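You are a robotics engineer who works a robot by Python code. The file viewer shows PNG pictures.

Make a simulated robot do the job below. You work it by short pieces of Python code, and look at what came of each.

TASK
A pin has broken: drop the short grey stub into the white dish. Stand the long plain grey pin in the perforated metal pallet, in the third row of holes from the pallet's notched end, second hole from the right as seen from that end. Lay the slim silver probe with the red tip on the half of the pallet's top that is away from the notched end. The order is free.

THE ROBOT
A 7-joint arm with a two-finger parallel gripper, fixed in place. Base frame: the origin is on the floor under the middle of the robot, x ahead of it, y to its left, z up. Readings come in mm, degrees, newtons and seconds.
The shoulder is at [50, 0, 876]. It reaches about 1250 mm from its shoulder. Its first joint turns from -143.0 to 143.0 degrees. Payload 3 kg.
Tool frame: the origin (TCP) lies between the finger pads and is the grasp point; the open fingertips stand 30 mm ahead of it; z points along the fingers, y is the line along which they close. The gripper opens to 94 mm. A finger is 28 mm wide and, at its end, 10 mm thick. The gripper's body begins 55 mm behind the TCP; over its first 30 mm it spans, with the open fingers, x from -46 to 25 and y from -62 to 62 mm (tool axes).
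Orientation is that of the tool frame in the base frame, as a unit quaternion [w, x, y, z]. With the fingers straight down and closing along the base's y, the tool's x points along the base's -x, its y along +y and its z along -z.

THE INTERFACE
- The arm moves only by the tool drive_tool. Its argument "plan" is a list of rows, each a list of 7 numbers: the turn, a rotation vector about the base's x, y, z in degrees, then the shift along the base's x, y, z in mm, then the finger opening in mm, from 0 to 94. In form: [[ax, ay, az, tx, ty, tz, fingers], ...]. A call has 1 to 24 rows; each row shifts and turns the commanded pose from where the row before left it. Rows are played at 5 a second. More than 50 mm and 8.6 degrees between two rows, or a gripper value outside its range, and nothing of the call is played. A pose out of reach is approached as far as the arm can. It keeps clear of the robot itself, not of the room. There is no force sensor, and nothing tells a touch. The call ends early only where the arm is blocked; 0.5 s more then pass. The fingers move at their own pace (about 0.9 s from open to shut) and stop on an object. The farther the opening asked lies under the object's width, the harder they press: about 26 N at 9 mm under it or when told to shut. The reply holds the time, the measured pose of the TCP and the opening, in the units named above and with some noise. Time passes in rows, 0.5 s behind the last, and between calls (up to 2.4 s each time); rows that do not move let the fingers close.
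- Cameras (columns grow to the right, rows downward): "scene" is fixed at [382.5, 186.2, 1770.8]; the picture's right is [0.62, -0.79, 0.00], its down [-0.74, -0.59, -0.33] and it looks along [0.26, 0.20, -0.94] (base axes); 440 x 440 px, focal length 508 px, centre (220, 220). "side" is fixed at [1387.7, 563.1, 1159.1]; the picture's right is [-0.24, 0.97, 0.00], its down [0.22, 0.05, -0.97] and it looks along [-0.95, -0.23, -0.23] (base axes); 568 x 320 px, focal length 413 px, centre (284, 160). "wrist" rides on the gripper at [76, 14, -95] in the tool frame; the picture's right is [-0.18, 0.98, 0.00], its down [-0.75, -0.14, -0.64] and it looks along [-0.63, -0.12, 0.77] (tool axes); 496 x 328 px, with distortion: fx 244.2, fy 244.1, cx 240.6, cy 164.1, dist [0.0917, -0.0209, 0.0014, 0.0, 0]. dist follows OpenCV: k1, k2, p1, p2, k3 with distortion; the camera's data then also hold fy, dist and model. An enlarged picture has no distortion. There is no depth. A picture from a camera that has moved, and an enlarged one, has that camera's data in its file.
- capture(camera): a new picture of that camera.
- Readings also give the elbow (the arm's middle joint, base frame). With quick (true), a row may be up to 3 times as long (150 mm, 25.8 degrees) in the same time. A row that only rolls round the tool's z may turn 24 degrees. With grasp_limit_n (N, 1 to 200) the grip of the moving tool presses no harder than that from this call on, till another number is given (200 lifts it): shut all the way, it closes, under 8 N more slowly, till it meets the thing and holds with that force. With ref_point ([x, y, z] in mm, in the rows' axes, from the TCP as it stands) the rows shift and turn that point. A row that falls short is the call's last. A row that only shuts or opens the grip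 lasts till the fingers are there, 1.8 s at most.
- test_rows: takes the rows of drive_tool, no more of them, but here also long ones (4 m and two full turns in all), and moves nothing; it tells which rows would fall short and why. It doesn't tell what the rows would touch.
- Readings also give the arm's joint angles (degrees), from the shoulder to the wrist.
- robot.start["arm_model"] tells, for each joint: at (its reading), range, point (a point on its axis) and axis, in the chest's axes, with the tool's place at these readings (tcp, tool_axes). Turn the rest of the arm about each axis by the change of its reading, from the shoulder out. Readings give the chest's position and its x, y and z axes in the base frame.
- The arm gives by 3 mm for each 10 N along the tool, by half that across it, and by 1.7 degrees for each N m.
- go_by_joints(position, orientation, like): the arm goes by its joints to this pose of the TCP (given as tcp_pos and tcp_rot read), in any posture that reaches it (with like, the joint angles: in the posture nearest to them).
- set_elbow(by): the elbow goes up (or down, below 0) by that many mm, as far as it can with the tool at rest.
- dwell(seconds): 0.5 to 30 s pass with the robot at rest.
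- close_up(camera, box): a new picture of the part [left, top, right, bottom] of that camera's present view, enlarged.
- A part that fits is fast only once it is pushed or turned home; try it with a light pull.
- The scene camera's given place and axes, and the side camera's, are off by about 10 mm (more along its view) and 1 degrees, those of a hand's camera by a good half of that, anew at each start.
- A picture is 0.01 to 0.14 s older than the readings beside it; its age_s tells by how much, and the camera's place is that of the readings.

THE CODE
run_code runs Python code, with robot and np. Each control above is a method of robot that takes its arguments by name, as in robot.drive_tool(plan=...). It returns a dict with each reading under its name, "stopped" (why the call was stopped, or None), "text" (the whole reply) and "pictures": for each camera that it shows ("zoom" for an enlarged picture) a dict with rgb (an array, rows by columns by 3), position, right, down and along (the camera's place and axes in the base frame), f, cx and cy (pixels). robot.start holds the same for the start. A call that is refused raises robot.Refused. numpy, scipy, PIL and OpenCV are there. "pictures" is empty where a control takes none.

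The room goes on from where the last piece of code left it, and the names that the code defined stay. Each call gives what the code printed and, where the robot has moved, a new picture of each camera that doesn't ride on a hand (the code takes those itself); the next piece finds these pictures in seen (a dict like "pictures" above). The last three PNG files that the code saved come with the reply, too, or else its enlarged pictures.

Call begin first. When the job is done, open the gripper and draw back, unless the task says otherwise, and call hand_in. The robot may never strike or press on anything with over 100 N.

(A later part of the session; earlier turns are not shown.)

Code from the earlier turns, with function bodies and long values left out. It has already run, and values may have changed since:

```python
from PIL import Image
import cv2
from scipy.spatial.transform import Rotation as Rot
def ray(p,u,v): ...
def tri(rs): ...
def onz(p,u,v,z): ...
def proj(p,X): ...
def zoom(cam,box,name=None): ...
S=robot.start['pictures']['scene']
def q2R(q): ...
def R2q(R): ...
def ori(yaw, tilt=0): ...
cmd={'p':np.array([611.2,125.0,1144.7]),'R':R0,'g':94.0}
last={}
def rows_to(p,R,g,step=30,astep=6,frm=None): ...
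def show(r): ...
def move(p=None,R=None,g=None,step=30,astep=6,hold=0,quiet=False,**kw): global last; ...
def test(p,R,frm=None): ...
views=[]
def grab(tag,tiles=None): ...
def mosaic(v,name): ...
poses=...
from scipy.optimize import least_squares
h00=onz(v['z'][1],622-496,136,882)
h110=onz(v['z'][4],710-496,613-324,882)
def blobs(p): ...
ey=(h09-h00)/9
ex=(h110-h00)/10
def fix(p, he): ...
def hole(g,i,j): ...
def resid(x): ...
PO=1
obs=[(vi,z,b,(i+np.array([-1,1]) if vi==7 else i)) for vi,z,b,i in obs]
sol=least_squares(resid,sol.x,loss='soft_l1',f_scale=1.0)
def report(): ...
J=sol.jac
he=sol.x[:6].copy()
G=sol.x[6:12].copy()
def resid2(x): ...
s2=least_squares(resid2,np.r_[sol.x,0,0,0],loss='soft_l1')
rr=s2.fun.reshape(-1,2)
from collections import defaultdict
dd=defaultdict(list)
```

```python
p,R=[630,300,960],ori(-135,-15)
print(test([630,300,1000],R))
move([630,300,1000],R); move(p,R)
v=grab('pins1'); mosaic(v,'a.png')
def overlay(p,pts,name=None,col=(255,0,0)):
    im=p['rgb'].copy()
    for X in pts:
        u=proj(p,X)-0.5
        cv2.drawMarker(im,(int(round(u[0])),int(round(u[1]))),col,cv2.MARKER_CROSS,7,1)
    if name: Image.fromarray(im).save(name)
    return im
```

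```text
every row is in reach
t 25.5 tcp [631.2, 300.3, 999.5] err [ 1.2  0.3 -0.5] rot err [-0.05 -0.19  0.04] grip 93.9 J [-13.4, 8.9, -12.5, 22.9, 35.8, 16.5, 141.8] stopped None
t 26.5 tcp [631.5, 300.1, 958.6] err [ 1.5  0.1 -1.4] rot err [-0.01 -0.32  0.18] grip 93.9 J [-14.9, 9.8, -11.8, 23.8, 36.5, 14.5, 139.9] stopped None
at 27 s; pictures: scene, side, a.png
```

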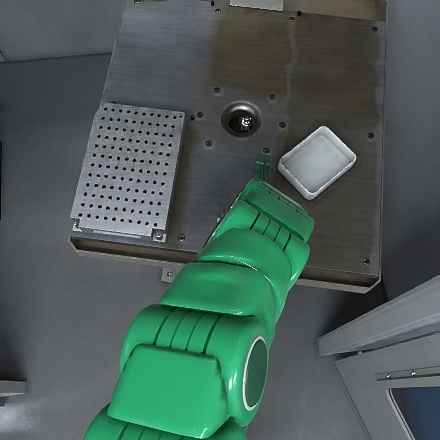

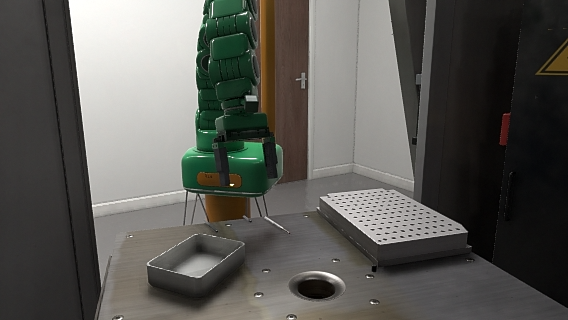

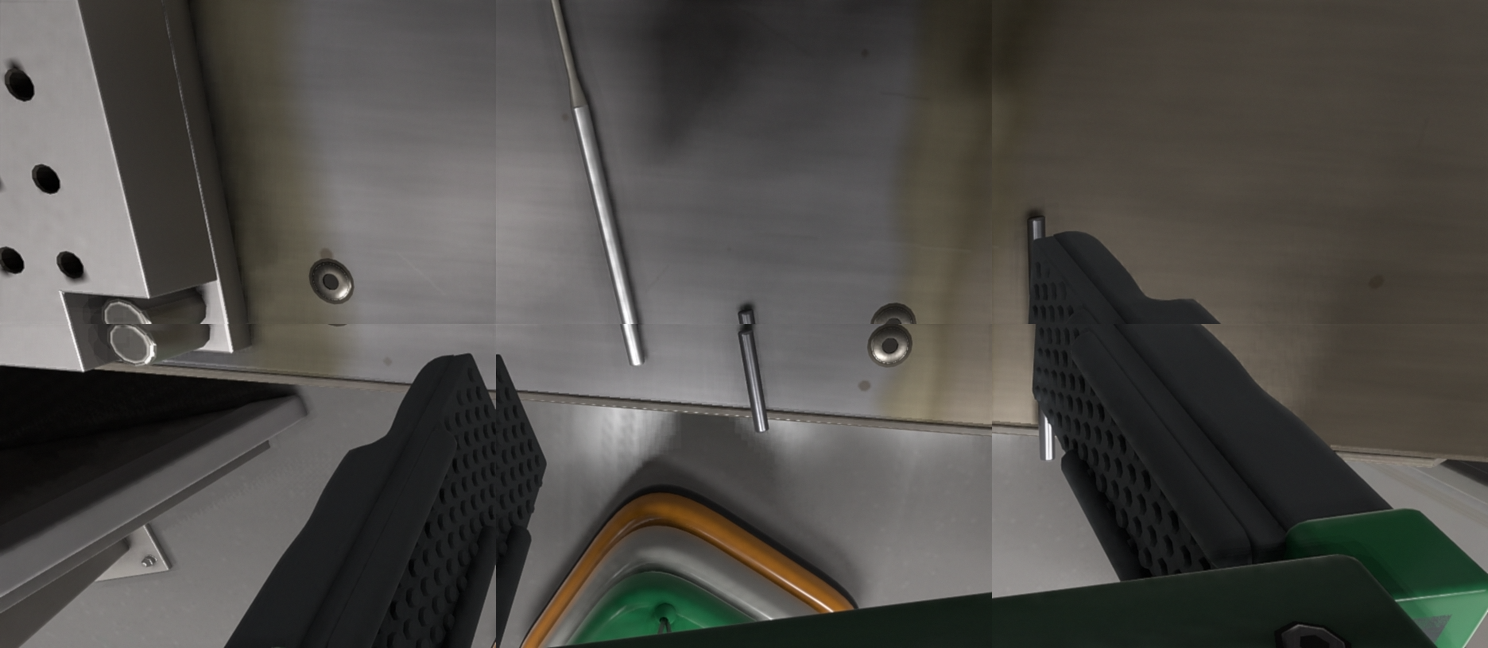

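```python
def mray(vi,x,y):
    k=int(x//496)+3*int(y//324); z=fix(views[vi]['z'][k],he); return ray(z,x%496+0.5,y%324+0.5)
iP=len(views)-1
F={'spot':[(0,672,74),(iP,864,385)],'boltA':[(0,654,118),(iP,890,345)],'boltB':[(0,1163,145),(iP,330,282),(1,466,95)],'spot2':[(0,1139,88),(iP,387,362),(1,404,42)],'spot3':[(0,677,375),(1,177,396),(iP,865,53)],'spot4':[(0,261,157),(iP,1375,282)],
'stub near':[(0,774,22),(iP,762,429),(1,39,42)],'stub far':[(0,788,132),(iP,745,331),(1,125,145)],'probe end':[(0,893,99),(iP,638,362),(1,196,93)],'probe tip':[(0,899,371),(1,376,357)],'pin far':[(0,579,211),(iP,1037,217)]}
P={}
for k,l in F.items():
    P[k],e=tri([mray(*a) for a in l]); print(k,P[k],e)
move([660,235,930],ori(-135,-20))
v=grab('pins2'); mosaic(v,'a.png')
```

```text
spot [633.82 258.53 838.97] [0.63, 0.63]
boltA [648.96 260.24 839.61] [0.78, 0.78]
boltB [562.13 407.87 840.53] [0.82, 1.46, 2.12]
spot2 [554.68 385.59 840.1 ] [1.05, 1.16, 2.06]
spot3 [709.25 315.31 855.06] [7.9, 5.2, 7.96]
spot4 [734.43 156.63 839.94] [0.87, 0.87]
stub near [601.77 277.28 841.4 ] [1.21, 1.23, 1.97]
stub far [625.9  300.93 841.31] [1.07, 1.18, 1.72]
probe end [597.63 324.19 841.85] [1.2, 1.33, 1.98]
probe tip [666.85 392.51 844.02] [1.46, 1.46]
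pin far [691.91 252.76 841.65] [1.13, 1.13]
t 28.2 tcp [661.8, 234.8, 929.5] err [ 1.8 -0.2 -0.5] rot err [0.03 0.07 0.02] grip 93.9 J [-13.2, 10.4, -5.1, 25.6, 33.9, 10.6, 128.0] stopped None
at 29 s; pictures: scene, side, a.png
```

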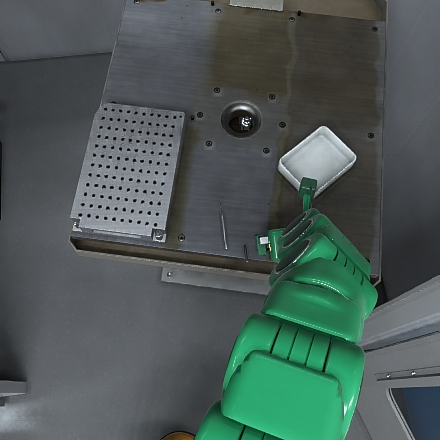

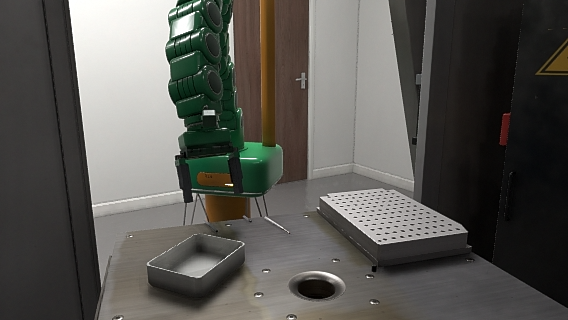

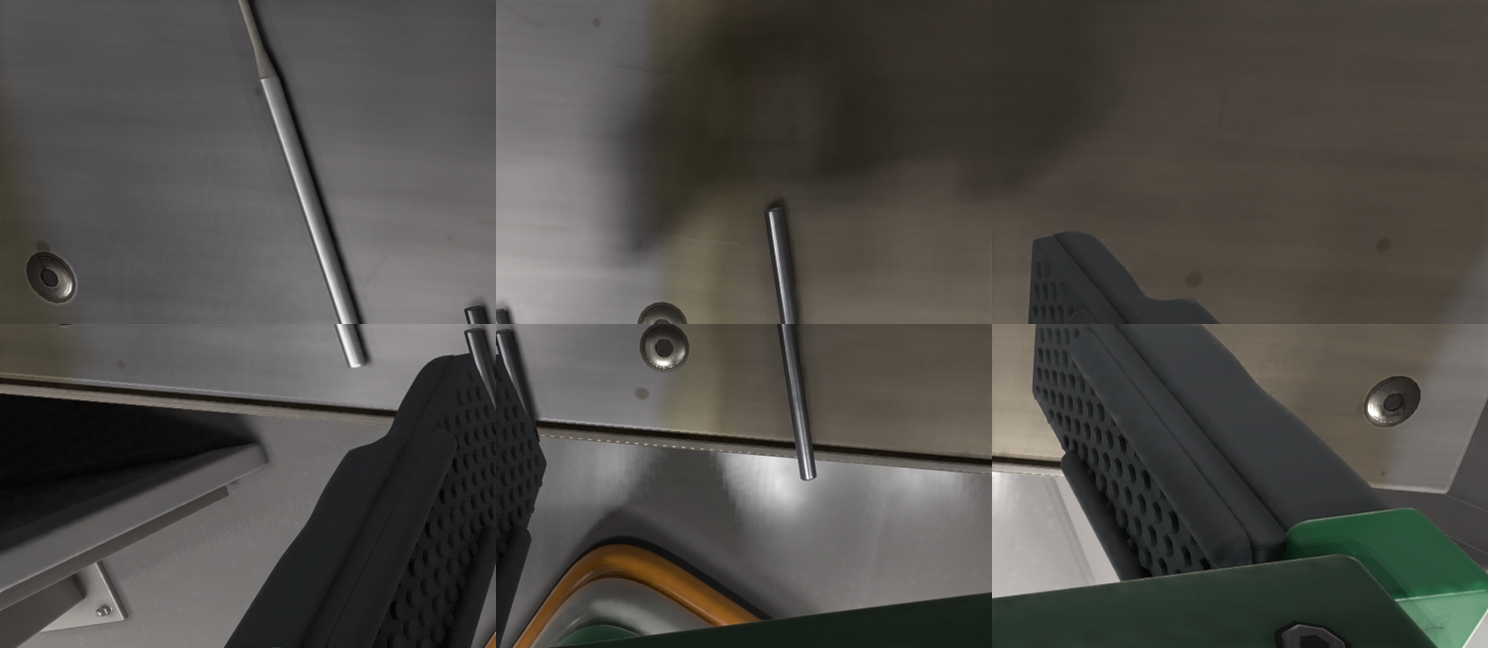

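```python
# nominal camera in tool frame
w0=robot.start['pictures']['wrist']
def Mcam(p): return Rot.from_matrix(np.c_[p['right'],p['down'],p['along']]).as_matrix()
Ms=[];ts=[]
for v in views:
    Rt=q2R(v['q']).as_matrix(); Ms.append(Rt.T@Mcam(v['full'])); ts.append(Rt.T@(v['full']['position']-v['tcp']))
Mtc=Rot.from_matrix(np.array(Ms)).mean().as_matrix(); ttc=np.mean(ts,0); print(Mtc,ttc,np.std(ts,0))
def toolpose(p):
    Rt=Mcam(p)@Mtc.T; return p['position']-Rt@ttc,Rt
def intool(p):
    q=dict(p); q['position']=ttc.copy(); q['right'],q['down'],q['along']=Mtc.T; return q
FC=[(1032,240,1,1),(1033,392,-1,1),(470,354,1,-1),(546,464,-1,-1)]
for x,y,_,_ in FC:
    k=int(x//496)+3*int(y//324); z=intool(views[-1]['z'][k])
    print(onz(z,x%496+.5,y%324+.5,30),onz(fix(z,he),x%496+.5,y%324+.5,30))
iQ=len(views)-1
F['spot'].append((iQ,642,394)); F['boltA'].append((iQ,664,348)); F['boltB'].append((iQ,49,277)); F['spot2'].append((iQ,121,365)); F['spot4'].append((iQ,1193,279)); F['spot5']=[(0,147,183),(iQ,1383,245)]
F['boltC']=[(0,63,77),(iQ,1393,402)]; F['pin far'].append((iQ,775,210)); F['probe end'].append((iQ,357,364)); del F['spot3']
names=list(F)
def mz(vi,x,y):
    k=int(x//496)+3*int(y//324); return views[vi]['z'][k],np.array([x%496+.5,y%324+.5])
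def resid3(x):
    out=[resid(x[:12])*0.3]
    for n,k in enumerate(names):
        for a in F[k]:
            z,u=mz(*a); out.append(proj(fix(z,x[:6]),x[12+3*n:15+3*n])-u)
    return np.concatenate(out)
x0=np.r_[he,G,np.concatenate([tri([mray(*a) for a in F[k]])[0] for k in names])]
s3=least_squares(resid3,x0); print(s3.x[:12]); print(np.abs(s3.fun[:2*len(obs)]/0.3).mean())
print(s3.fun[2*len(obs):].reshape(-1,2).T)
for n,k in enumerate(names): print(k,s3.x[12+3*n:15+3*n])
for x,y,_,_ in FC:
    k=int(x//496)+3*int(y//324); z=intool(views[-1]['z'][k])
    print(onz(fix(z,s3.x[:6]),x%496+.5,y%324+.5,30))
```

```text
[[-0.18 -0.75 -0.63]
 [ 0.98 -0.14 -0.12]
 [ 0.   -0.64  0.77]] [ 76.6   14.59 -95.01] [0.73 0.88 0.85]
[17.75 53.37 30.  ] [13.23 48.63 30.  ]
[-9.16 53.84 30.  ] [-14.51  48.64  30.  ]
[ 17.21 -40.6   30.  ] [ 14.43 -48.27  30.  ]
[ -9.72 -40.59  30.  ] [-13.25 -48.66  30.  ]
[ -5.66   5.62   0.34   0.25  -0.14   0.32 543.85 453.07 882.84  30.62  20.71  15.71]
1.2945919450461076
[[-0.34 -1.32  0.87 -0.65 -1.76  1.03 -0.36 -0.73  0.41  0.51 -0.23 -0.89 -0.23  0.23  0.61 -2.45  2.56 -1.14 -1.36 -0.   -1.15 -1.48 -0.59 -0.86 -2.36 -0.01
   1.17  0.1   0.04 -2.04 -2.14  0.5   1.7   1.13  0.85  0.66]
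 [ 0.78  0.19  0.46  1.1   0.23  0.56  0.03 -0.17  1.13  1.38 -1.19 -0.58  0.94  0.38  1.72 -0.34  1.52 -0.71  0.09  0.8  -0.19 -0.75 -0.26 -0.01 -0.22  1.11
   1.23 -0.92  0.91  1.22  0.74 -0.29 -0.77  0.34 -0.44  0.18]]
spot [634.33 259.04 841.56]
boltA [649.27 260.91 842.4 ]
boltB [562.43 407.1  841.23]
spot2 [555.23 384.75 840.81]
spot4 [734.7  159.71 842.49]
stub near [603.08 277.68 842.78]
stub far [626.79 301.39 842.39]
probe end [598.51 324.37 843.23]
probe tip [667.73 393.56 843.38]
pin far [691.77 253.71 844.44]
spot5 [768.11 126.62 839.33]
boltC [745.95  97.41 839.91]
[13.11 47.93 30.  ]
[-14.42  48.21  30.  ]
[ 13.24 -48.36  30.  ]
[-14.26 -48.46  30.  ]
at 29 s; pictures: none, as the robot has not moved
```

```python
for v,M,t in zip(views,Ms,ts):
    print(v['tag'],t,Rot.from_matrix(M@Mtc.T).as_rotvec(degrees=True), q2R(v['q']).apply(t-ttc))
def alt(z,v,a,b):
    # a: weight of tcp reading for position, b: for rotation
    Rt=q2R(v['q']).as_matrix(); Mc=Mcam(z); Mr=Rt@Mtc
    d=Rot.from_matrix(Mr@Mc.T).as_rotvec(); M=Rot.from_rotvec(d*b).as_matrix()@Mc
    pc,Rc=toolpose(z); Rn=M@Mtc.T
    q=dict(z); q['position']=(1-a)*pc+a*v['tcp']+Rn@ttc; q['right'],q['down'],q['along']=M.T; return q
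def resid4(x,a,b):
    out=[];cache={}
    def cam(vi,z):
        if id(z) not in cache: cache[id(z)]=fix(alt(z,views[vi],a,b),x[:6])
        return cache[id(z)]
    for vi,z,b_,i in obs: out.append(0.3*(proj(cam(vi,z),hole(x[6:12],*i))-np.array(b_[:2])-0.5))
    for n,k in enumerate(names):
        for aa in F[k]:
            z,u=mz(*aa); out.append(proj(cam(aa[0],z),x[12+3*n:15+3*n])-u)
    return np.concatenate(out)
for a,b in [(0,0),(1,0),(0,1),(1,1),(.5,.5)]:
    s4=least_squares(resid4,s3.x,args=(a,b)); print(a,b,s4.cost,s4.x[:12])
```

```text
pins0 [ 77.49  14.96 -95.74] [ 0.02 -0.11  0.09] [-0.88 -0.37  0.73]
pal0 [ 78.07  14.14 -94.9 ] [-0.07  0.03  0.11] [-0.93 -1.22 -0.12]
pal1 [ 77.05  14.02 -94.3 ] [-0.11 -0.04  0.16] [-0.03 -0.72 -0.72]
pal2 [ 76.55  16.54 -95.05] [ 0.06  0.1  -0.16] [-1.81  0.73  0.02]
pal3 [ 76.01  15.2  -95.4 ] [ 0.04 -0.05 -0.  ] [-0.54  0.47  0.61]
pal4 [ 76.94  13.54 -94.64] [-0.16  0.02 -0.08] [-0.42 -1.06 -0.27]
pal5 [ 76.24  14.12 -93.43] [ 0.08  0.01 -0.11] [-0.38 -0.3  -1.62]
pal6 [ 76.1   14.99 -94.73] [ 0.17 -0.07 -0.1 ] [ 0.32 -0.44 -0.44]
pins1 [ 75.9   14.95 -96.81] [-0.13  0.15  0.17] [-0.56 -1.06  1.56]
pins2 [ 75.67  13.47 -95.11] [ 0.09 -0.05 -0.07] [-1.43  0.15 -0.22]
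0 0 123.84985623219431 [ -5.66   5.62   0.34   0.25  -0.14   0.32 543.85 453.07 882.84  30.62  20.71  15.71]
1 0 111.90336812198173 [ -4.78   6.78   1.76   0.67  -0.31   0.31 544.48 453.68 881.47  30.51  20.75  15.77]
0 1 132.4571822929086 [ -5.41   6.29   0.37   0.38  -0.23   0.37 543.94 453.07 882.94  30.54  20.71  15.7 ]
1 1 125.01786753371132 [ -4.5    7.48   1.81   0.81  -0.4    0.36 544.56 453.68 881.57  30.44  20.74  15.76]
0.5 0.5 66.8641788456609 [ -5.1    6.52   1.09   0.52  -0.27   0.34 544.21 453.38 882.22  30.52  20.72  15.73]
at 29 s; pictures: none, as the robot has not moved
```

```python
cp=[([640,290,1020],ori(45)),([540,490,1020],ori(35))]+poses+[([630,300,960],ori(-135,-15)),([660,235,930],ori(-135,-20))]
for v,(p,R) in zip(views,cp): v['cp']=np.array(p,float); v['cR']=R
ttc=np.array([76.4,14.4,-95.0])
def alt(z,v,a,b):
    Rt=q2R(v['q']); pc,Rc=toolpose(z); Rc=Rot.from_matrix(Rc)
    d=(Rt*Rc.inv()).as_rotvec()*(1-b)/2+(v['cR']*Rc.inv()).as_rotvec()*b
    Rn=(Rot.from_rotvec(d)*Rc).as_matrix(); M=Rn@Mtc
    q=dict(z); q['position']=(1-a)*(pc+v['tcp'])/2+a*v['cp']+Rn@ttc; q['right'],q['down'],q['along']=M.T; return q
for a,b in [(0,0),(.3,0),(.6,0),(0,.3),(.3,.3),(.6,.6),(1,1)]:
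    s4=least_squares(resid4,s3.x,args=(a,b)); print(a,b,round(s4.cost,1),s4.x[:12])
for v in views: print(v['tag'],v['tcp']-v['cp'],toolpose(v['full'])[0]-v['cp'])
```

```text
0 0 66.9 [ -5.02   6.43   1.01   0.52  -0.27   0.34 544.21 453.38 882.22  30.52  20.72  15.73]
0.3 0 48.9 [ -5.07   6.03   0.98   0.49  -0.25   0.33 544.16 453.45 881.22  30.56  20.82  15.79]
0.6 0 44.5 [ -5.11   5.61   0.93   0.45  -0.23   0.32 544.11 453.52 880.22  30.6   20.92  15.85]
0 0.3 53.7 [ -5.36   6.22   0.28   0.42  -0.15   0.24 544.29 453.12 881.72  30.64  20.85  15.8 ]
0.3 0.3 38.9 [ -5.41   5.8    0.24   0.39  -0.13   0.23 544.25 453.19 880.73  30.67  20.95  15.86]
0.6 0.6 42.8 [ -5.78   5.12  -0.55   0.24   0.01   0.11 544.28 453.   879.22  30.82  21.17  16.  ]
1 1 96.1 [ -6.26   4.14  -1.63   0.02   0.19  -0.05 544.34 452.74 877.22  31.03  21.47  16.17]
pins0 [ 0.2 -0.4 -1.6] [-0.74 -0.77 -0.7 ]
pal0 [0.4 0.  0.6] [-0.86 -1.25  0.43]
pal1 [ 0.  -0.2  0.8] [-0.26 -0.89  0.12]
pal2 [ 1.5 -0.6 -0.3] [-0.72 -0.09 -0.3 ]
pal3 [ 0.9  0.3 -0.2] [0.21 0.66 0.44]
pal4 [ 0.  -0.5 -0.1] [-0.65 -0.99 -0.38]
pal5 [-0.3 -1.  -0.2] [-0.66 -1.03 -1.75]
pal6 [ 0.2 -0.2 -0.3] [ 0.56 -0.63 -0.58]
pins1 [ 1.4 -0.1 -1.6] [ 1.35 -0.9  -0.13]
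pins2 [ 1.7 -0.2 -0.4] [ 0.4  -0.1  -0.49]
at 29 s; pictures: none, as the robot has not moved
```

```python
WA,WB=0.45,0.35
F['pin near']=[(iQ,808,477),(iP,1047,458)]; names=list(F)
x0=np.r_[s3.x,[644,206,843]]
s4=least_squares(resid4,x0,args=(WA,WB)); he=s4.x[:6].copy(); G=s4.x[6:12].copy(); print(s4.cost,he,G)
P={k:s4.x[12+3*n:15+3*n] for n,k in enumerate(names)}
for k in P: print(k,P[k])
for x,y,_,_ in FC:
    k=int(x//496)+3*int(y//324); z=intool(views[-1]['z'][k]); print(onz(fix(z,he),x%496+.5,y%324+.5,30))
def wz(box,name=None):
    # zoom of wrist with blended, corrected pose
    z=zoom('wrist',box,name); v=dict(q=last['tcp_rot'],tcp=np.array(last['tcp_pos']),cp=cmd['p'],cR=cmd['R'])
    q=fix(alt(z,v,WA,WB),he); q['tool']=fix(intool(z),he); return q
sc=(P['stub near']+P['stub far'])/2; d=P['stub far']-P['stub near']; ys=np.degrees(np.arctan2(d[1],d[0])); print(sc,ys,np.linalg.norm(d))
move([sc[0],sc[1],920],ori(ys-180,0),g=26)
move([sc[0],sc[1],885],hold=2)
z=wz([170,40,350,160],'a.png')
zoom('side',[215,185,305,245],'b.png')
```

```text
37.55361203907161 [-5.48  5.62  0.07  0.36 -0.1   0.2 ] [544.24 453.17 880.14  30.72  21.02  15.91]
spot [634.49 259.29 840.29]
boltA [649.48 261.21 841.  ]
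boltB [562.38 407.41 841.22]
spot2 [555.24 385.03 840.77]
spot4 [735.95 159.11 840.2 ]
stub near [603.22 278.09 843.21]
stub far [626.81 301.88 842.87]
probe end [598.67 324.67 843.15]
probe tip [667.83 393.97 843.29]
pin far [692.3 254.  842.5]
spot5 [769.41 126.45 838.91]
boltC [747.15  97.19 839.57]
pin near [643.19 205.77 844.18]
[13.37 48.05 30.  ]
[-14.14  48.37  30.  ]
[ 13.27 -48.3   30.  ]
[-14.21 -48.31  30.  ]
[615.02 289.99 843.04] 45.24604453667703 33.510234210777234
t 30.0 tcp [616.9, 288.6, 918.6] err [ 1.88 -1.39 -1.4 ] rot err [-0.15  0.06  0.04] grip 26.6 J [-8.2, 11.9, -18.6, 20.3, 33.9, 20.5, 148.9] stopped None
t 30.9 tcp [616.4, 288.5, 884.0] err [ 1.38 -1.49 -1.  ] rot err [0.11 0.04 0.04] grip 26.6 J [-8.9, 12.7, -18.5, 20.9, 34.5, 19.0, 148.2] stopped None
at 31 s; pictures: scene, side, a.png, b.png
```

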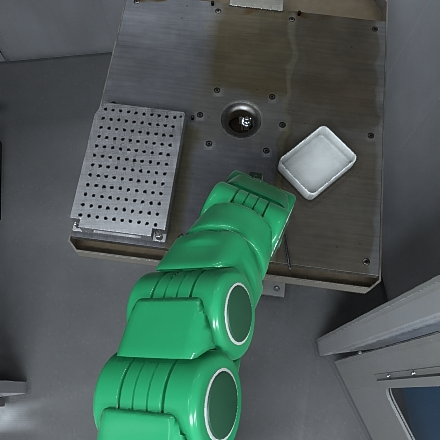

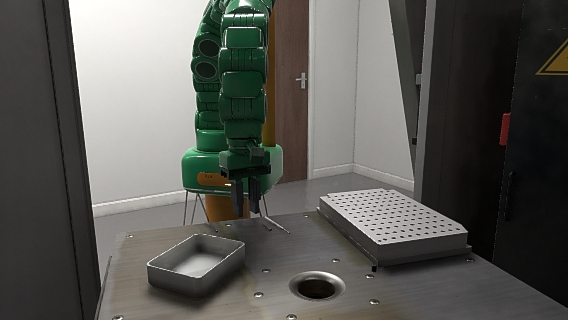

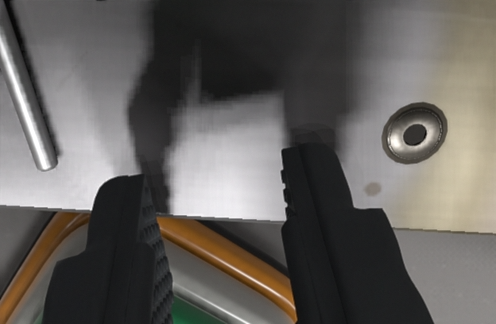

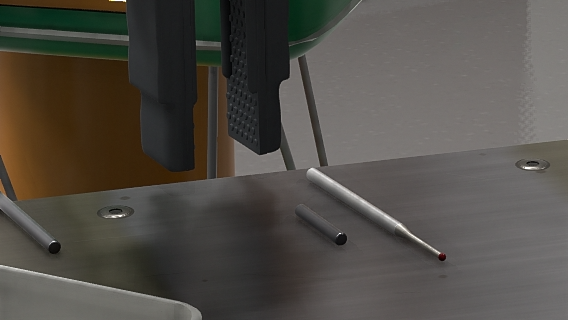

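```python
zoom('side',[215,185,305,245],'b.png')
move([625,310,950],ori(-135,-20),g=94)
v=grab('pins3'); v['cp']=cmd['p'].copy(); v['cR']=cmd['R']; mosaic(v,'a.png')
zoom('side',[205,190,305,246],'c.png')
```

```text
t 32.2 tcp [626.3, 309.2, 950.0] err [ 1.3 -0.8  0. ] rot err [-0.03 -0.08 -0.01] grip 93.9 J [-18.4, 9.6, -9.2, 25.5, 39.6, 11.4, 134.6] stopped None
at 33 s; pictures: scene, side, b.png, a.png, c.png
```

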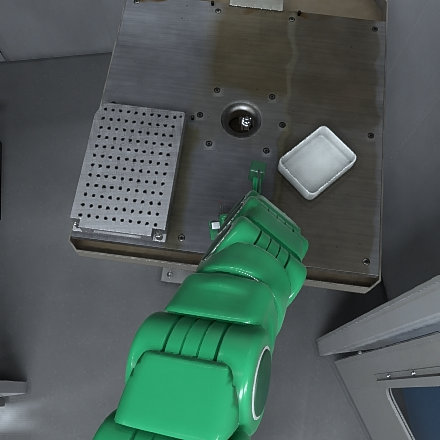

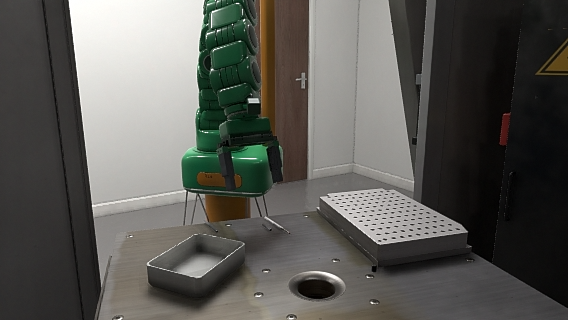

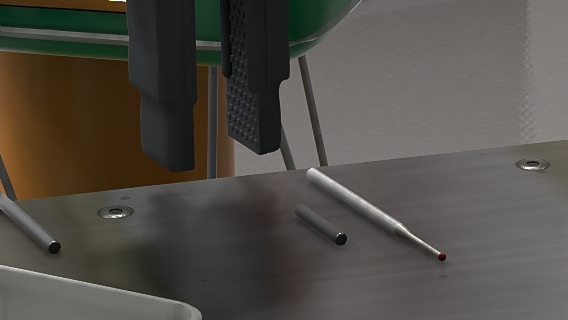

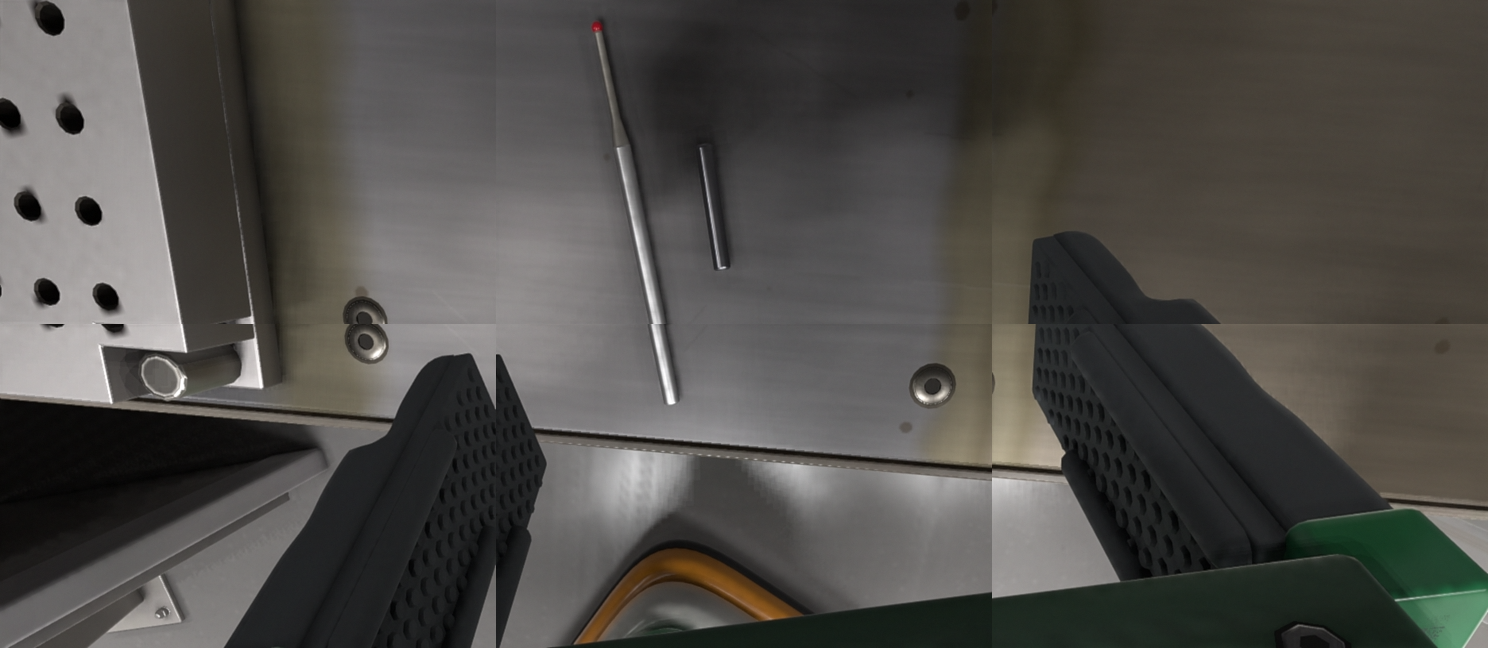

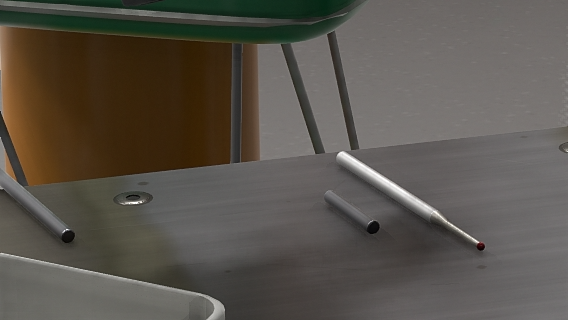

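```python
def mpt(vi,x,y,zz):
    z,u=mz(vi,x,y); return onz(fix(alt(z,views[vi],WA,WB),he),u[0],u[1],zz)
i3=len(views)-1
a=mpt(i3,722,267,843);b=mpt(i3,705,146,843);pe=mpt(i3,671,402,843);pt=mpt(i3,597,27,843);ps=mpt(i3,623,147,843)
print(a,b,pe,pt,ps,mpt(i3,932,386,841),mpt(i3,905,427,840))
dpr=(pt-pe)/np.linalg.norm(pt-pe); n=np.array([-dpr[1],dpr[0],0])
print('gap',(a-pe)@n,(b-pe)@n,'along',(a-pe)@dpr,(b-pe)@dpr,(ps-pe)@dpr,(pt-pe)@dpr, 'yaw',np.degrees(np.arctan2(dpr[1],dpr[0])),np.degrees(np.arctan2((b-a)[1],(b-a)[0])))
z=wz([180,40,263,95],'a.png')
z2=wz([0,20,83,75],'b.png')
print(z['f'],z2['f'])
```

```text
[636.15 332.03 843.  ] [660.1  354.42 843.  ] [598.05 325.56 843.  ] [667.73 394.74 843.  ] [646.82 373.33 843.  ] [649.25 261.86 841.  ] [634.22 259.91 840.  ]
gap -22.254137258820215 -23.23710142101706 along 31.59246843353234 64.36735922397897 68.2648100201651 98.18438154740875 yaw 44.7925906977577 43.074726215031475
1473.9 1479.2
at 33 s; pictures: a.png, b.png
```

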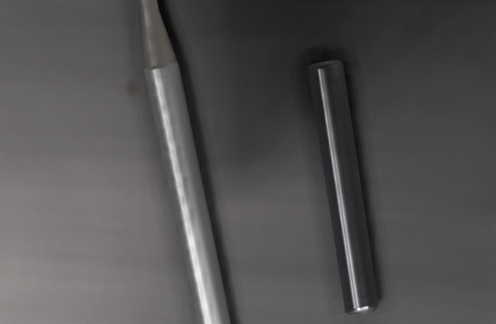

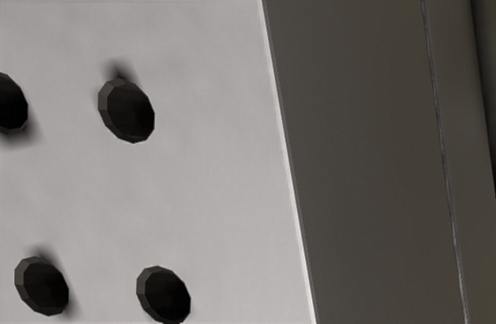

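```python
def dist(z,u1,u2,zz): return np.linalg.norm(onz(z,*u1,zz)-onz(z,*u2,zz))
print('stub d',dist(z,(309,70),(345,66),843),'probe d',dist(z,(145,72),(179,67),843),'hole',dist(z2,(97,104),(155,118),880),dist(z2,(120,78),(132,143),880))
sc=(a+b)/2
move([sc[0],sc[1],925],ori(44-180,0),g=14)
move([sc[0],sc[1],885],hold=2)
z=wz([190,60,330,150],'a.png')
zoom('side',[225,195,305,240],'b.png')
```

```text
stub d 5.074021235171395 probe d 4.900724183798866 hole 7.10474171598766 7.127819022666135
t 34.5 tcp [649.7, 343.8, 925.6] err [1.58 0.58 0.6 ] rot err [ 0.15 -0.06  0.05] grip 14.1 J [-4.1, 14.2, -20.9, 15.6, 31.8, 23.3, 159.2] stopped None
t 35.8 tcp [649.6, 341.6, 885.4] err [ 1.48 -1.62  0.4 ] rot err [ 0.15 -0.06  0.05] grip 14.1 J [-4.7, 15.0, -21.2, 16.3, 32.0, 21.6, 158.7] stopped None
at 36 s; pictures: scene, side, a.png, b.png
```

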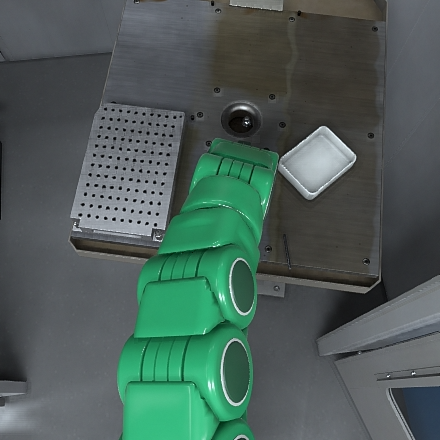

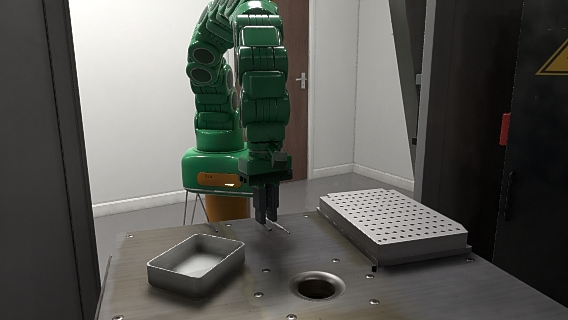

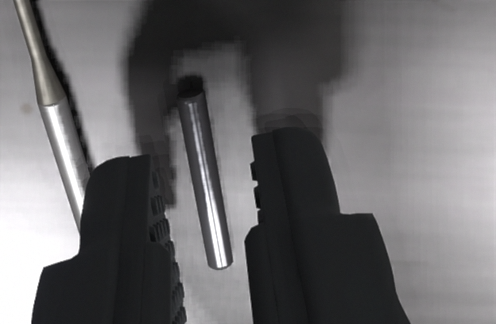

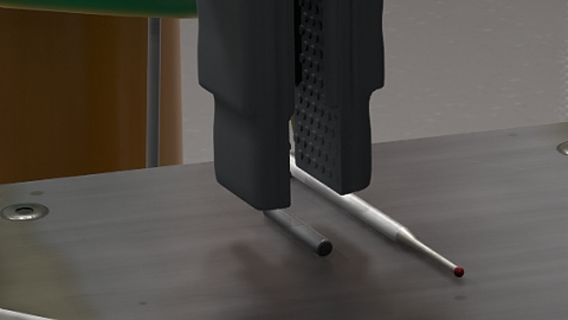

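```python
t1=onz(z['tool'],191,95,42);t2=onz(z['tool'],220,265,42);print(t1,t2, onz(z['tool'],53,103,42))
off=(t1+t2)/2; off[2]=0
tgt=cmd['p']+cmd['R'].apply(off)
move([tgt[0],tgt[1],876],step=5)
for zz in (874,873,872,871,870):
    move([tgt[0],tgt[1],zz],hold=1)
    w=robot.capture(camera='wrist')['pictures']['wrist']; print('   cam z',toolpose(w)[0]-cmd['p'])
z=wz([190,60,330,150],'a.png')
zoom('side',[235,205,295,240],'b.png')
```

```text
[16.97 -0.71 42.  ] [-16.73  -1.29  42.  ] [ 19.94 -23.55  42.  ]
t 36.5 tcp [647.4, 342.7, 875.0] err [-0.11 -1.33 -1.  ] rot err [ 0.15 -0.06  0.05] grip 14.1 J [-4.8, 15.2, -21.3, 16.5, 32.1, 21.2, 158.6] stopped None
t 37.0 tcp [647.9, 342.3, 873.9] err [ 0.39 -1.73 -0.1 ] rot err [ 0.26 -0.02  0.05] grip 14.1 J [-4.8, 15.3, -21.3, 16.5, 32.1, 21.1, 158.7] stopped None
   cam z [ 0.44 -2.2  -0.91]
t 37.5 tcp [648.0, 342.5, 873.7] err [ 0.49 -1.53  0.7 ] rot err [ 0.26 -0.02  0.05] grip 14.1 J [-4.8, 15.3, -21.3, 16.5, 32.1, 21.1, 158.7] stopped None
   cam z [ 0.55 -1.9  -0.22]
t 38.0 tcp [648.4, 341.4, 871.2] err [ 0.89 -2.63 -0.8 ] rot err [ 0.15 -0.06  0.05] grip 14.1 J [-4.8, 15.3, -21.4, 16.5, 32.0, 21.1, 158.7] stopped None
   cam z [-0.35 -1.31 -0.88]
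t 38.5 tcp [648.0, 343.0, 870.7] err [ 0.49 -1.03 -0.3 ] rot err [ 0.15 -0.06  0.05] grip 14.1 J [-4.8, 15.4, -21.4, 16.5, 32.0, 21.0, 158.8] stopped None
   cam z [ 1.47 -0.69 -0.63]
t 39.0 tcp [648.0, 343.1, 870.7] err [ 0.49 -0.93  0.7 ] rot err [ 0.15 -0.06  0.05] grip 14.1 J [-4.8, 15.4, -21.4, 16.4, 31.9, 21.1, 158.9] stopped None
   cam z [ 1.47 -0.69  0.32]
at 39 s; pictures: scene, side, a.png, b.png
```

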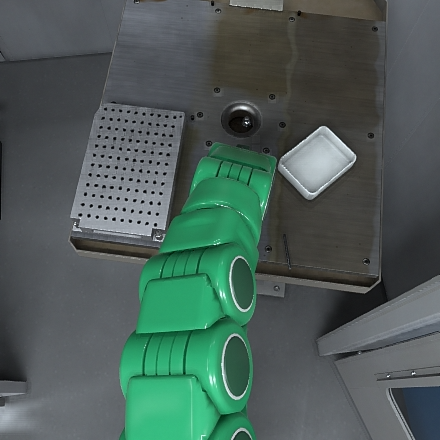

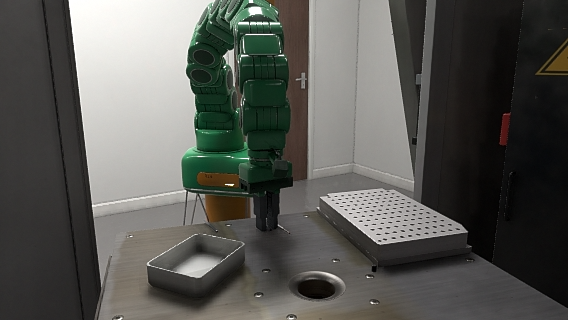

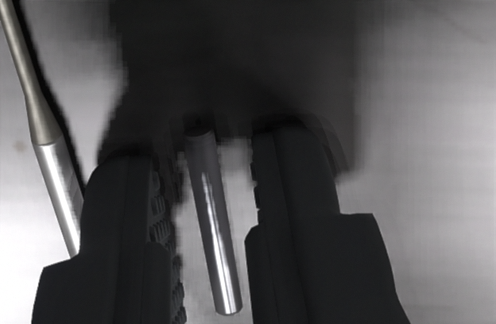

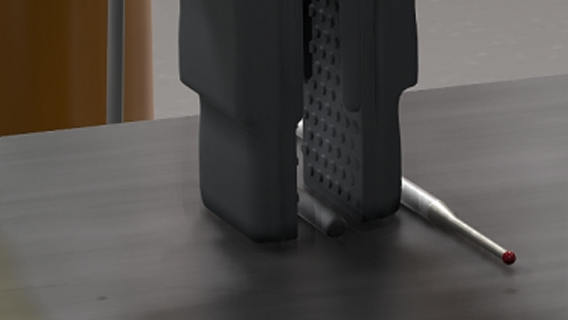

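```python
move([tgt[0],tgt[1],871.8],hold=1)
move(g=0,grasp_limit_n=15)
move(hold=2)
z=wz([190,60,330,150],'a.png')
move([tgt[0],tgt[1],885],step=4)
move([tgt[0],tgt[1],950],step=20)
z=wz([190,60,330,150],'b.png')
zoom('side',[215,165,305,235],'c.png')
# dish
DS=zoom('side',[135,220,255,305])
```

```text
t 39.5 tcp [649.0, 343.4, 869.4] err [ 1.49 -0.63 -2.4 ] rot err [ 0.15 -0.06  0.05] grip 14.1 J [-4.8, 15.4, -21.4, 16.4, 32.0, 21.1, 158.8] stopped None
t 40.7 tcp [647.7, 342.4, 872.1] err [ 0.19 -1.63  0.3 ] rot err [ 0.15 -0.06  0.05] grip 4.0 J [-4.8, 15.4, -21.4, 16.4, 32.0, 21.1, 158.8] stopped None
t 41.4 tcp [647.7, 342.4, 872.1] err [ 0.19 -1.63  0.3 ] rot err [ 0.15 -0.06  0.05] grip 4.0 J [-4.8, 15.4, -21.4, 16.4, 32.0, 21.1, 158.8] stopped None
t 42.6 tcp [647.1, 343.5, 885.0] err [-0.41 -0.53  0.  ] rot err [ 0.15 -0.06  0.05] grip 4.0 J [-4.9, 15.0, -21.2, 16.3, 31.9, 21.6, 158.8] stopped None
t 43.8 tcp [647.4, 341.0, 949.1] err [-0.11 -3.03 -0.9 ] rot err [ 0.15 -0.06  0.05] grip 4.0 J [-4.5, 13.7, -20.2, 15.3, 30.9, 24.2, 159.5] stopped None
at 44 s; pictures: scene, side, a.png, b.png, c.png
```

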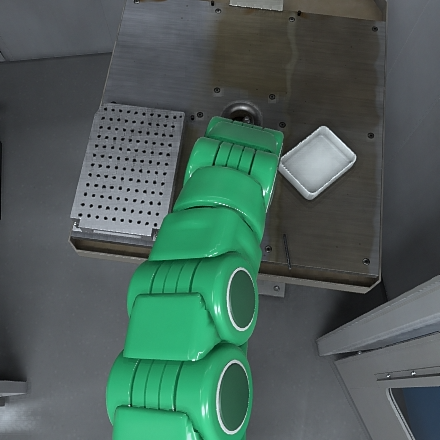

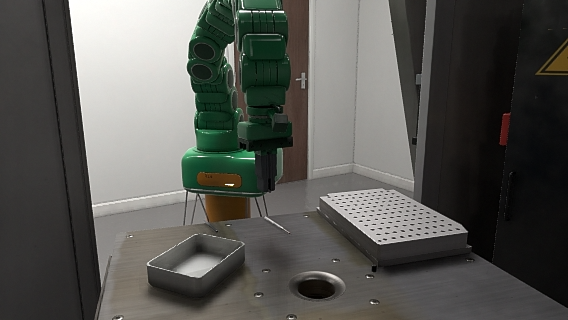

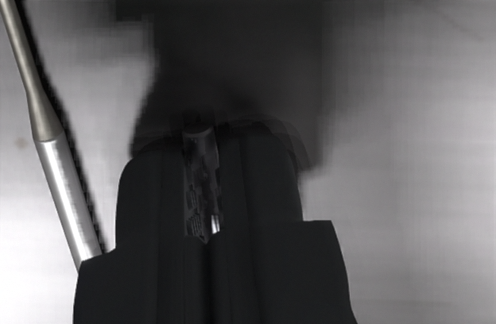

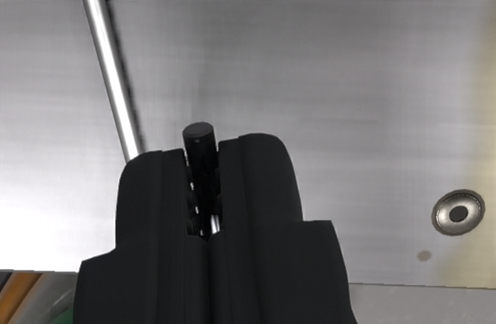

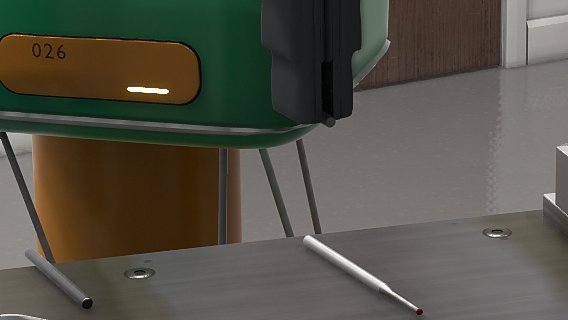

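```python
print(onz(S,268.2,248.9,841),P['boltA'])
print(test([836,298,950],cmd['R']))
move([836,298,950],step=25)
w=robot.capture(camera='wrist')['pictures']['wrist']; Image.fromarray(w['rgb']).resize((992,656),Image.LANCZOS).save('a.png')
zoom('side',[120,170,300,305],'b.png')
```

```text
[646.74 278.05 841.  ] [649.48 261.21 841.  ]
every row is in reach
t 45.8 tcp [837.0, 296.6, 949.9] err [ 1.  -1.4 -0.1] rot err [ 0.15 -0.06  0.05] grip 4.0 J [-7.2, 25.8, -8.7, -1.0, 4.1, 35.2, 161.3] stopped None
at 46 s; pictures: scene, side, a.png, b.png
```

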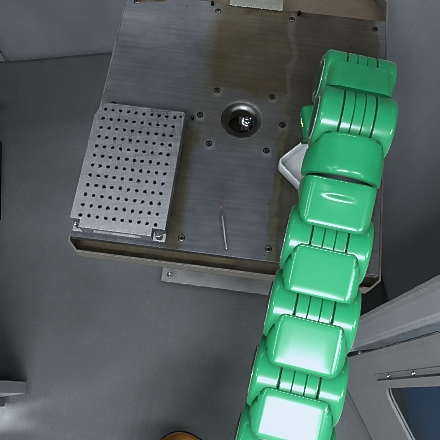

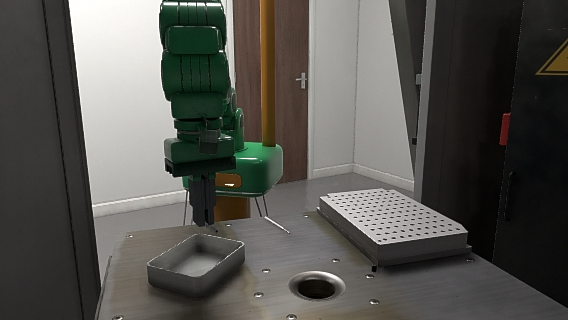

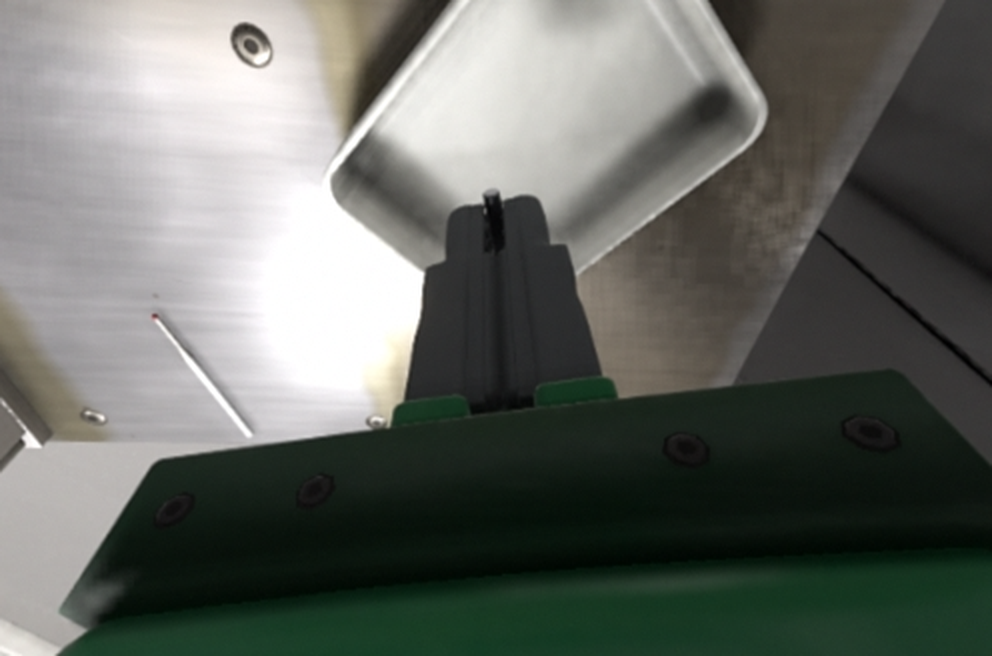

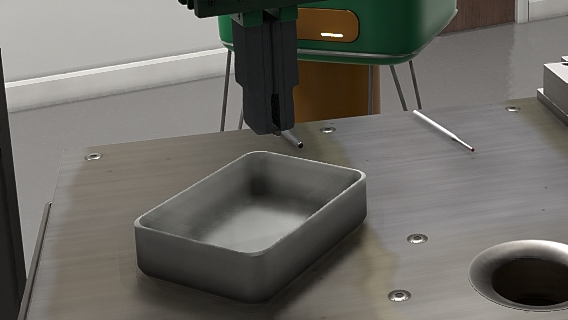

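```python
wf=fix(w,he); c1=onz(wf,164,92,875); c2=onz(wf,383,57,875); dc=(c1+c2)/2; print(c1,c2,dc,'door foot',onz(S,318,345,0))
move([dc[0],dc[1],930],step=15)
move([dc[0],dc[1],882],step=10)
move(g=24); move(hold=2)
move([dc[0],dc[1],970],step=20)
w=robot.capture(camera='wrist')['pictures']['wrist']; Image.fromarray(w['rgb']).resize((992,656),Image.LANCZOS).save('a.png')
```

```text
[802.54 346.69 875.  ] [903.31 234.91 875.  ] [852.93 290.8  875.  ] door foot [717.87  26.34   0.  ]
t 47.2 tcp [854.5, 288.9, 927.2] err [ 1.57 -1.9  -2.8 ] rot err [ 0.15 -0.06  0.05] grip 4.0 J [-16.0, 27.0, -2.4, -2.0, 1.0, 35.5, 157.0] stopped None
t 48.5 tcp [854.0, 290.2, 881.6] err [ 1.07 -0.6  -0.4 ] rot err [ 0.15 -0.06  0.05] grip 4.0 J [-16.2, 26.7, -2.4, 0.6, 1.0, 32.4, 156.9] stopped None
t 49.1 tcp [854.1, 290.2, 881.5] err [ 1.17 -0.6  -0.5 ] rot err [ 0.3  -0.13  0.05] grip 23.8 J [-16.2, 26.7, -2.4, 0.6, 1.0, 32.4, 156.9] stopped None
t 49.8 tcp [854.1, 290.2, 881.5] err [ 1.17 -0.6  -0.5 ] rot err [ 0.3  -0.13  0.05] grip 23.8 J [-16.2, 26.7, -2.4, 0.6, 1.0, 32.4, 156.9] stopped None
t 51.4 tcp [853.4, 289.7, 952.9] err [  0.47  -1.1  -17.1 ] rot err [ 0.3  -0.13  0.05] grip 23.8 J [-18.1, 27.9, -1.0, -4.5, 0.5, 38.1, 156.2] stopped None
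at 51 s; pictures: scene, side, a.png
```

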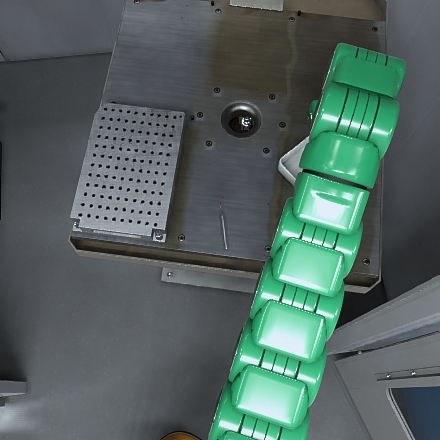

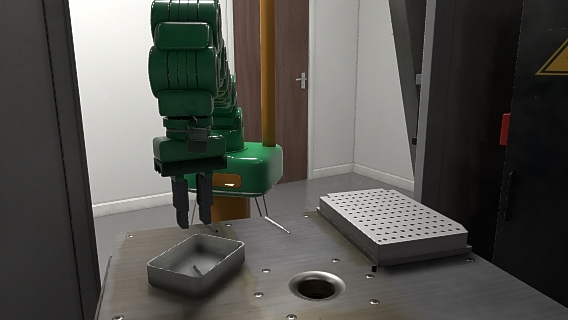

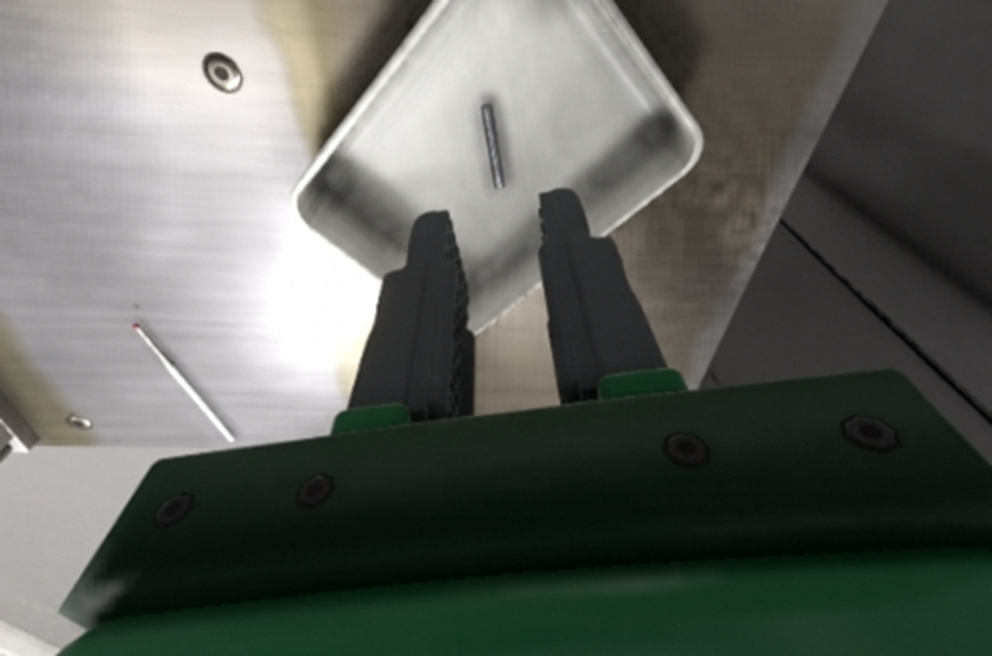

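```python
print(last['text'])
r=robot.dwell(seconds=0.5); show(r)
cmd['p']=np.array([852.93,290.8,882+4*17.6])
print(test([700,350,950],cmd['R']))
for i in (7.5,8.5):
    X=hole(G,i,4.5); print(X)
    frm=dict(p=cmd['p'],R=cmd['R'])
    rows=[]
    for p,R in [([640,370,950],cmd['R']),([X[0],X[1],945],ori(G[3]-90)),([X[0],X[1],911],ori(G[3]-90))]:
        rows.append(list(map(float,np.r_[(R*frm['R'].inv()).as_rotvec(degrees=True),np.array(p)-frm['p'],24]))); frm=dict(p=np.array(p,float),R=R)
    print(robot.test_rows(plan=rows)['text'])
```

```text
clock: 51.4
tcp_pos: [853.4, 289.7, 952.9]
tcp_rot: [-0.002, 0.927, 0.375, 0.002]
grip_width: 23.8
joint angles: [-18.1, 27.9, -1.0, -4.5, 0.5, 38.1, 156.2]
elbow: [602.7, 197.8, 1171.6]
out of reach, approached as far as the arm can: row 5 (row 5: joint 6 at its end (1 is at the shoulder); short by 17.0 mm and 0.0 degrees)
joints allow a turn about the tool's z of: [10.0, -330.0]
chest position: [-0.5, -0.1, 960.0]
chest axes: [[1.0, 0.0004, -0.0001], [-0.0004, 1.0, -0.0001], [0.0001, 0.0001, 1.0]]
t 51.9 tcp [853.4, 289.7, 952.6] err [  0.47  -1.1  -17.4 ] rot err [ 0.15 -0.06  0.05] grip 23.8 J [-18.2, 27.9, -1.0, -4.6, 0.5, 38.1, 156.2] stopped None
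every row is in reach
[643.2  595.24 880.14]
every row is in reach
[661.27 605.98 880.14]
would fall short: row 2 (row 2: joint 6 at its end (1 is at the shoulder); short by 5.0 mm and 1.0 degrees; another posture of the arm reaches the last pose)
at 52 s; pictures: scene, side
```

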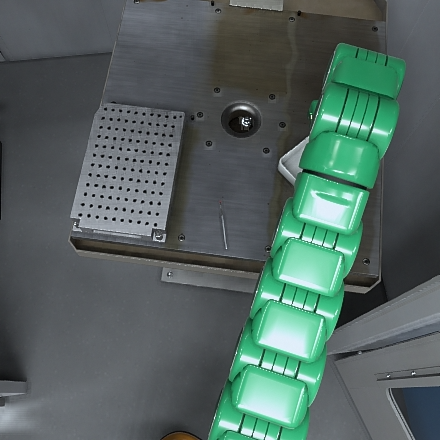

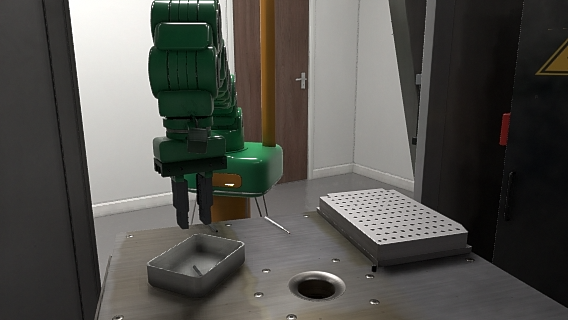

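```python
_move=move
def move(*a,**k):
    r=_move(*a,**k)
    if 'out of reach' in r['text']: print(r['text']); raise RuntimeError('short')
    return r
move([800,305,945],step=20)
move([625,345,945],ori(44.8-180,-10),g=30)
z=wz([150,0,340,160],'a.png')
```

```text
t 53.1 tcp [802.6, 302.5, 944.9] err [ 2.6 -2.5 -0.1] rot err [ 0.15 -0.06  0.05] grip 23.8 J [-28.7, 21.7, 4.6, 6.2, -3.7, 29.9, 156.3] stopped None
t 54.9 tcp [625.5, 343.2, 946.7] err [ 0.5 -1.8  1.7] rot err [ 0.17 -0.1  -0.32] grip 29.8 J [-32.5, 11.8, 2.9, 22.0, -2.8, 15.5, 165.9] stopped None
at 55 s; pictures: scene, side, a.png
```

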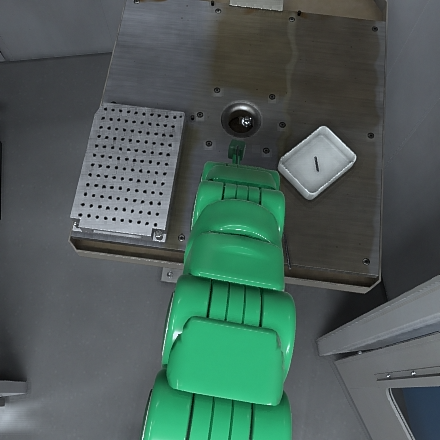

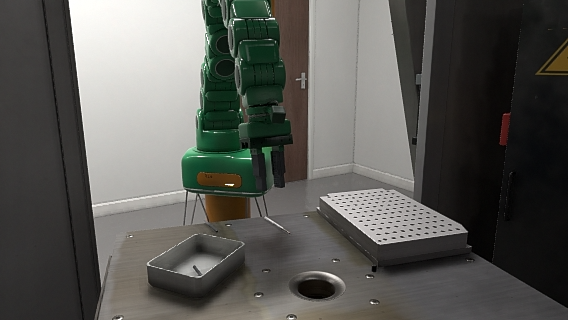

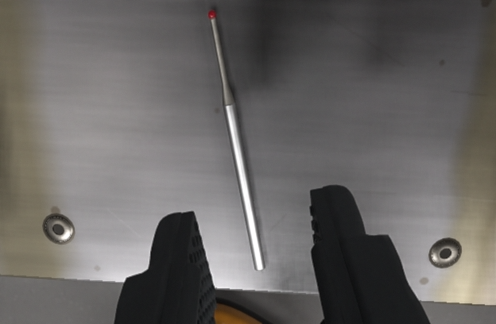

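```python
pe=onz(z,259,268,843); pt=onz(z,212,14,843); print(pe,pt)
dpr=(pt-pe)/np.linalg.norm(pt-pe); yp=np.degrees(np.arctan2(dpr[1],dpr[0])); gp=pe+38*dpr; print(yp,gp)
print(test([gp[0],gp[1],885],ori(yp-180)))
move([gp[0],gp[1],925],ori(yp-180),g=24)
move([gp[0],gp[1],885],step=15,hold=2)
z=wz([160,10,340,150],'a.png')
zoom('side',[235,195,305,240],'b.png')
```

```text
[598.17 326.37 843.  ] [667.62 395.37 843.  ]
44.810717782504305 [625.13 353.15 843.  ]
every row is in reach
t 55.8 tcp [624.4, 353.1, 925.1] err [-0.73 -0.05  0.1 ] rot err [0.21 0.09 0.22] grip 23.6 J [-32.9, 14.3, 1.5, 18.9, -2.2, 20.5, 167.1] stopped None
t 57.0 tcp [626.5, 350.9, 885.4] err [ 1.37 -2.25  0.4 ] rot err [0.21 0.09 0.11] grip 23.6 J [-32.5, 15.1, 1.2, 19.5, -1.8, 18.8, 166.9] stopped None
at 57 s; pictures: scene, side, a.png, b.png
```

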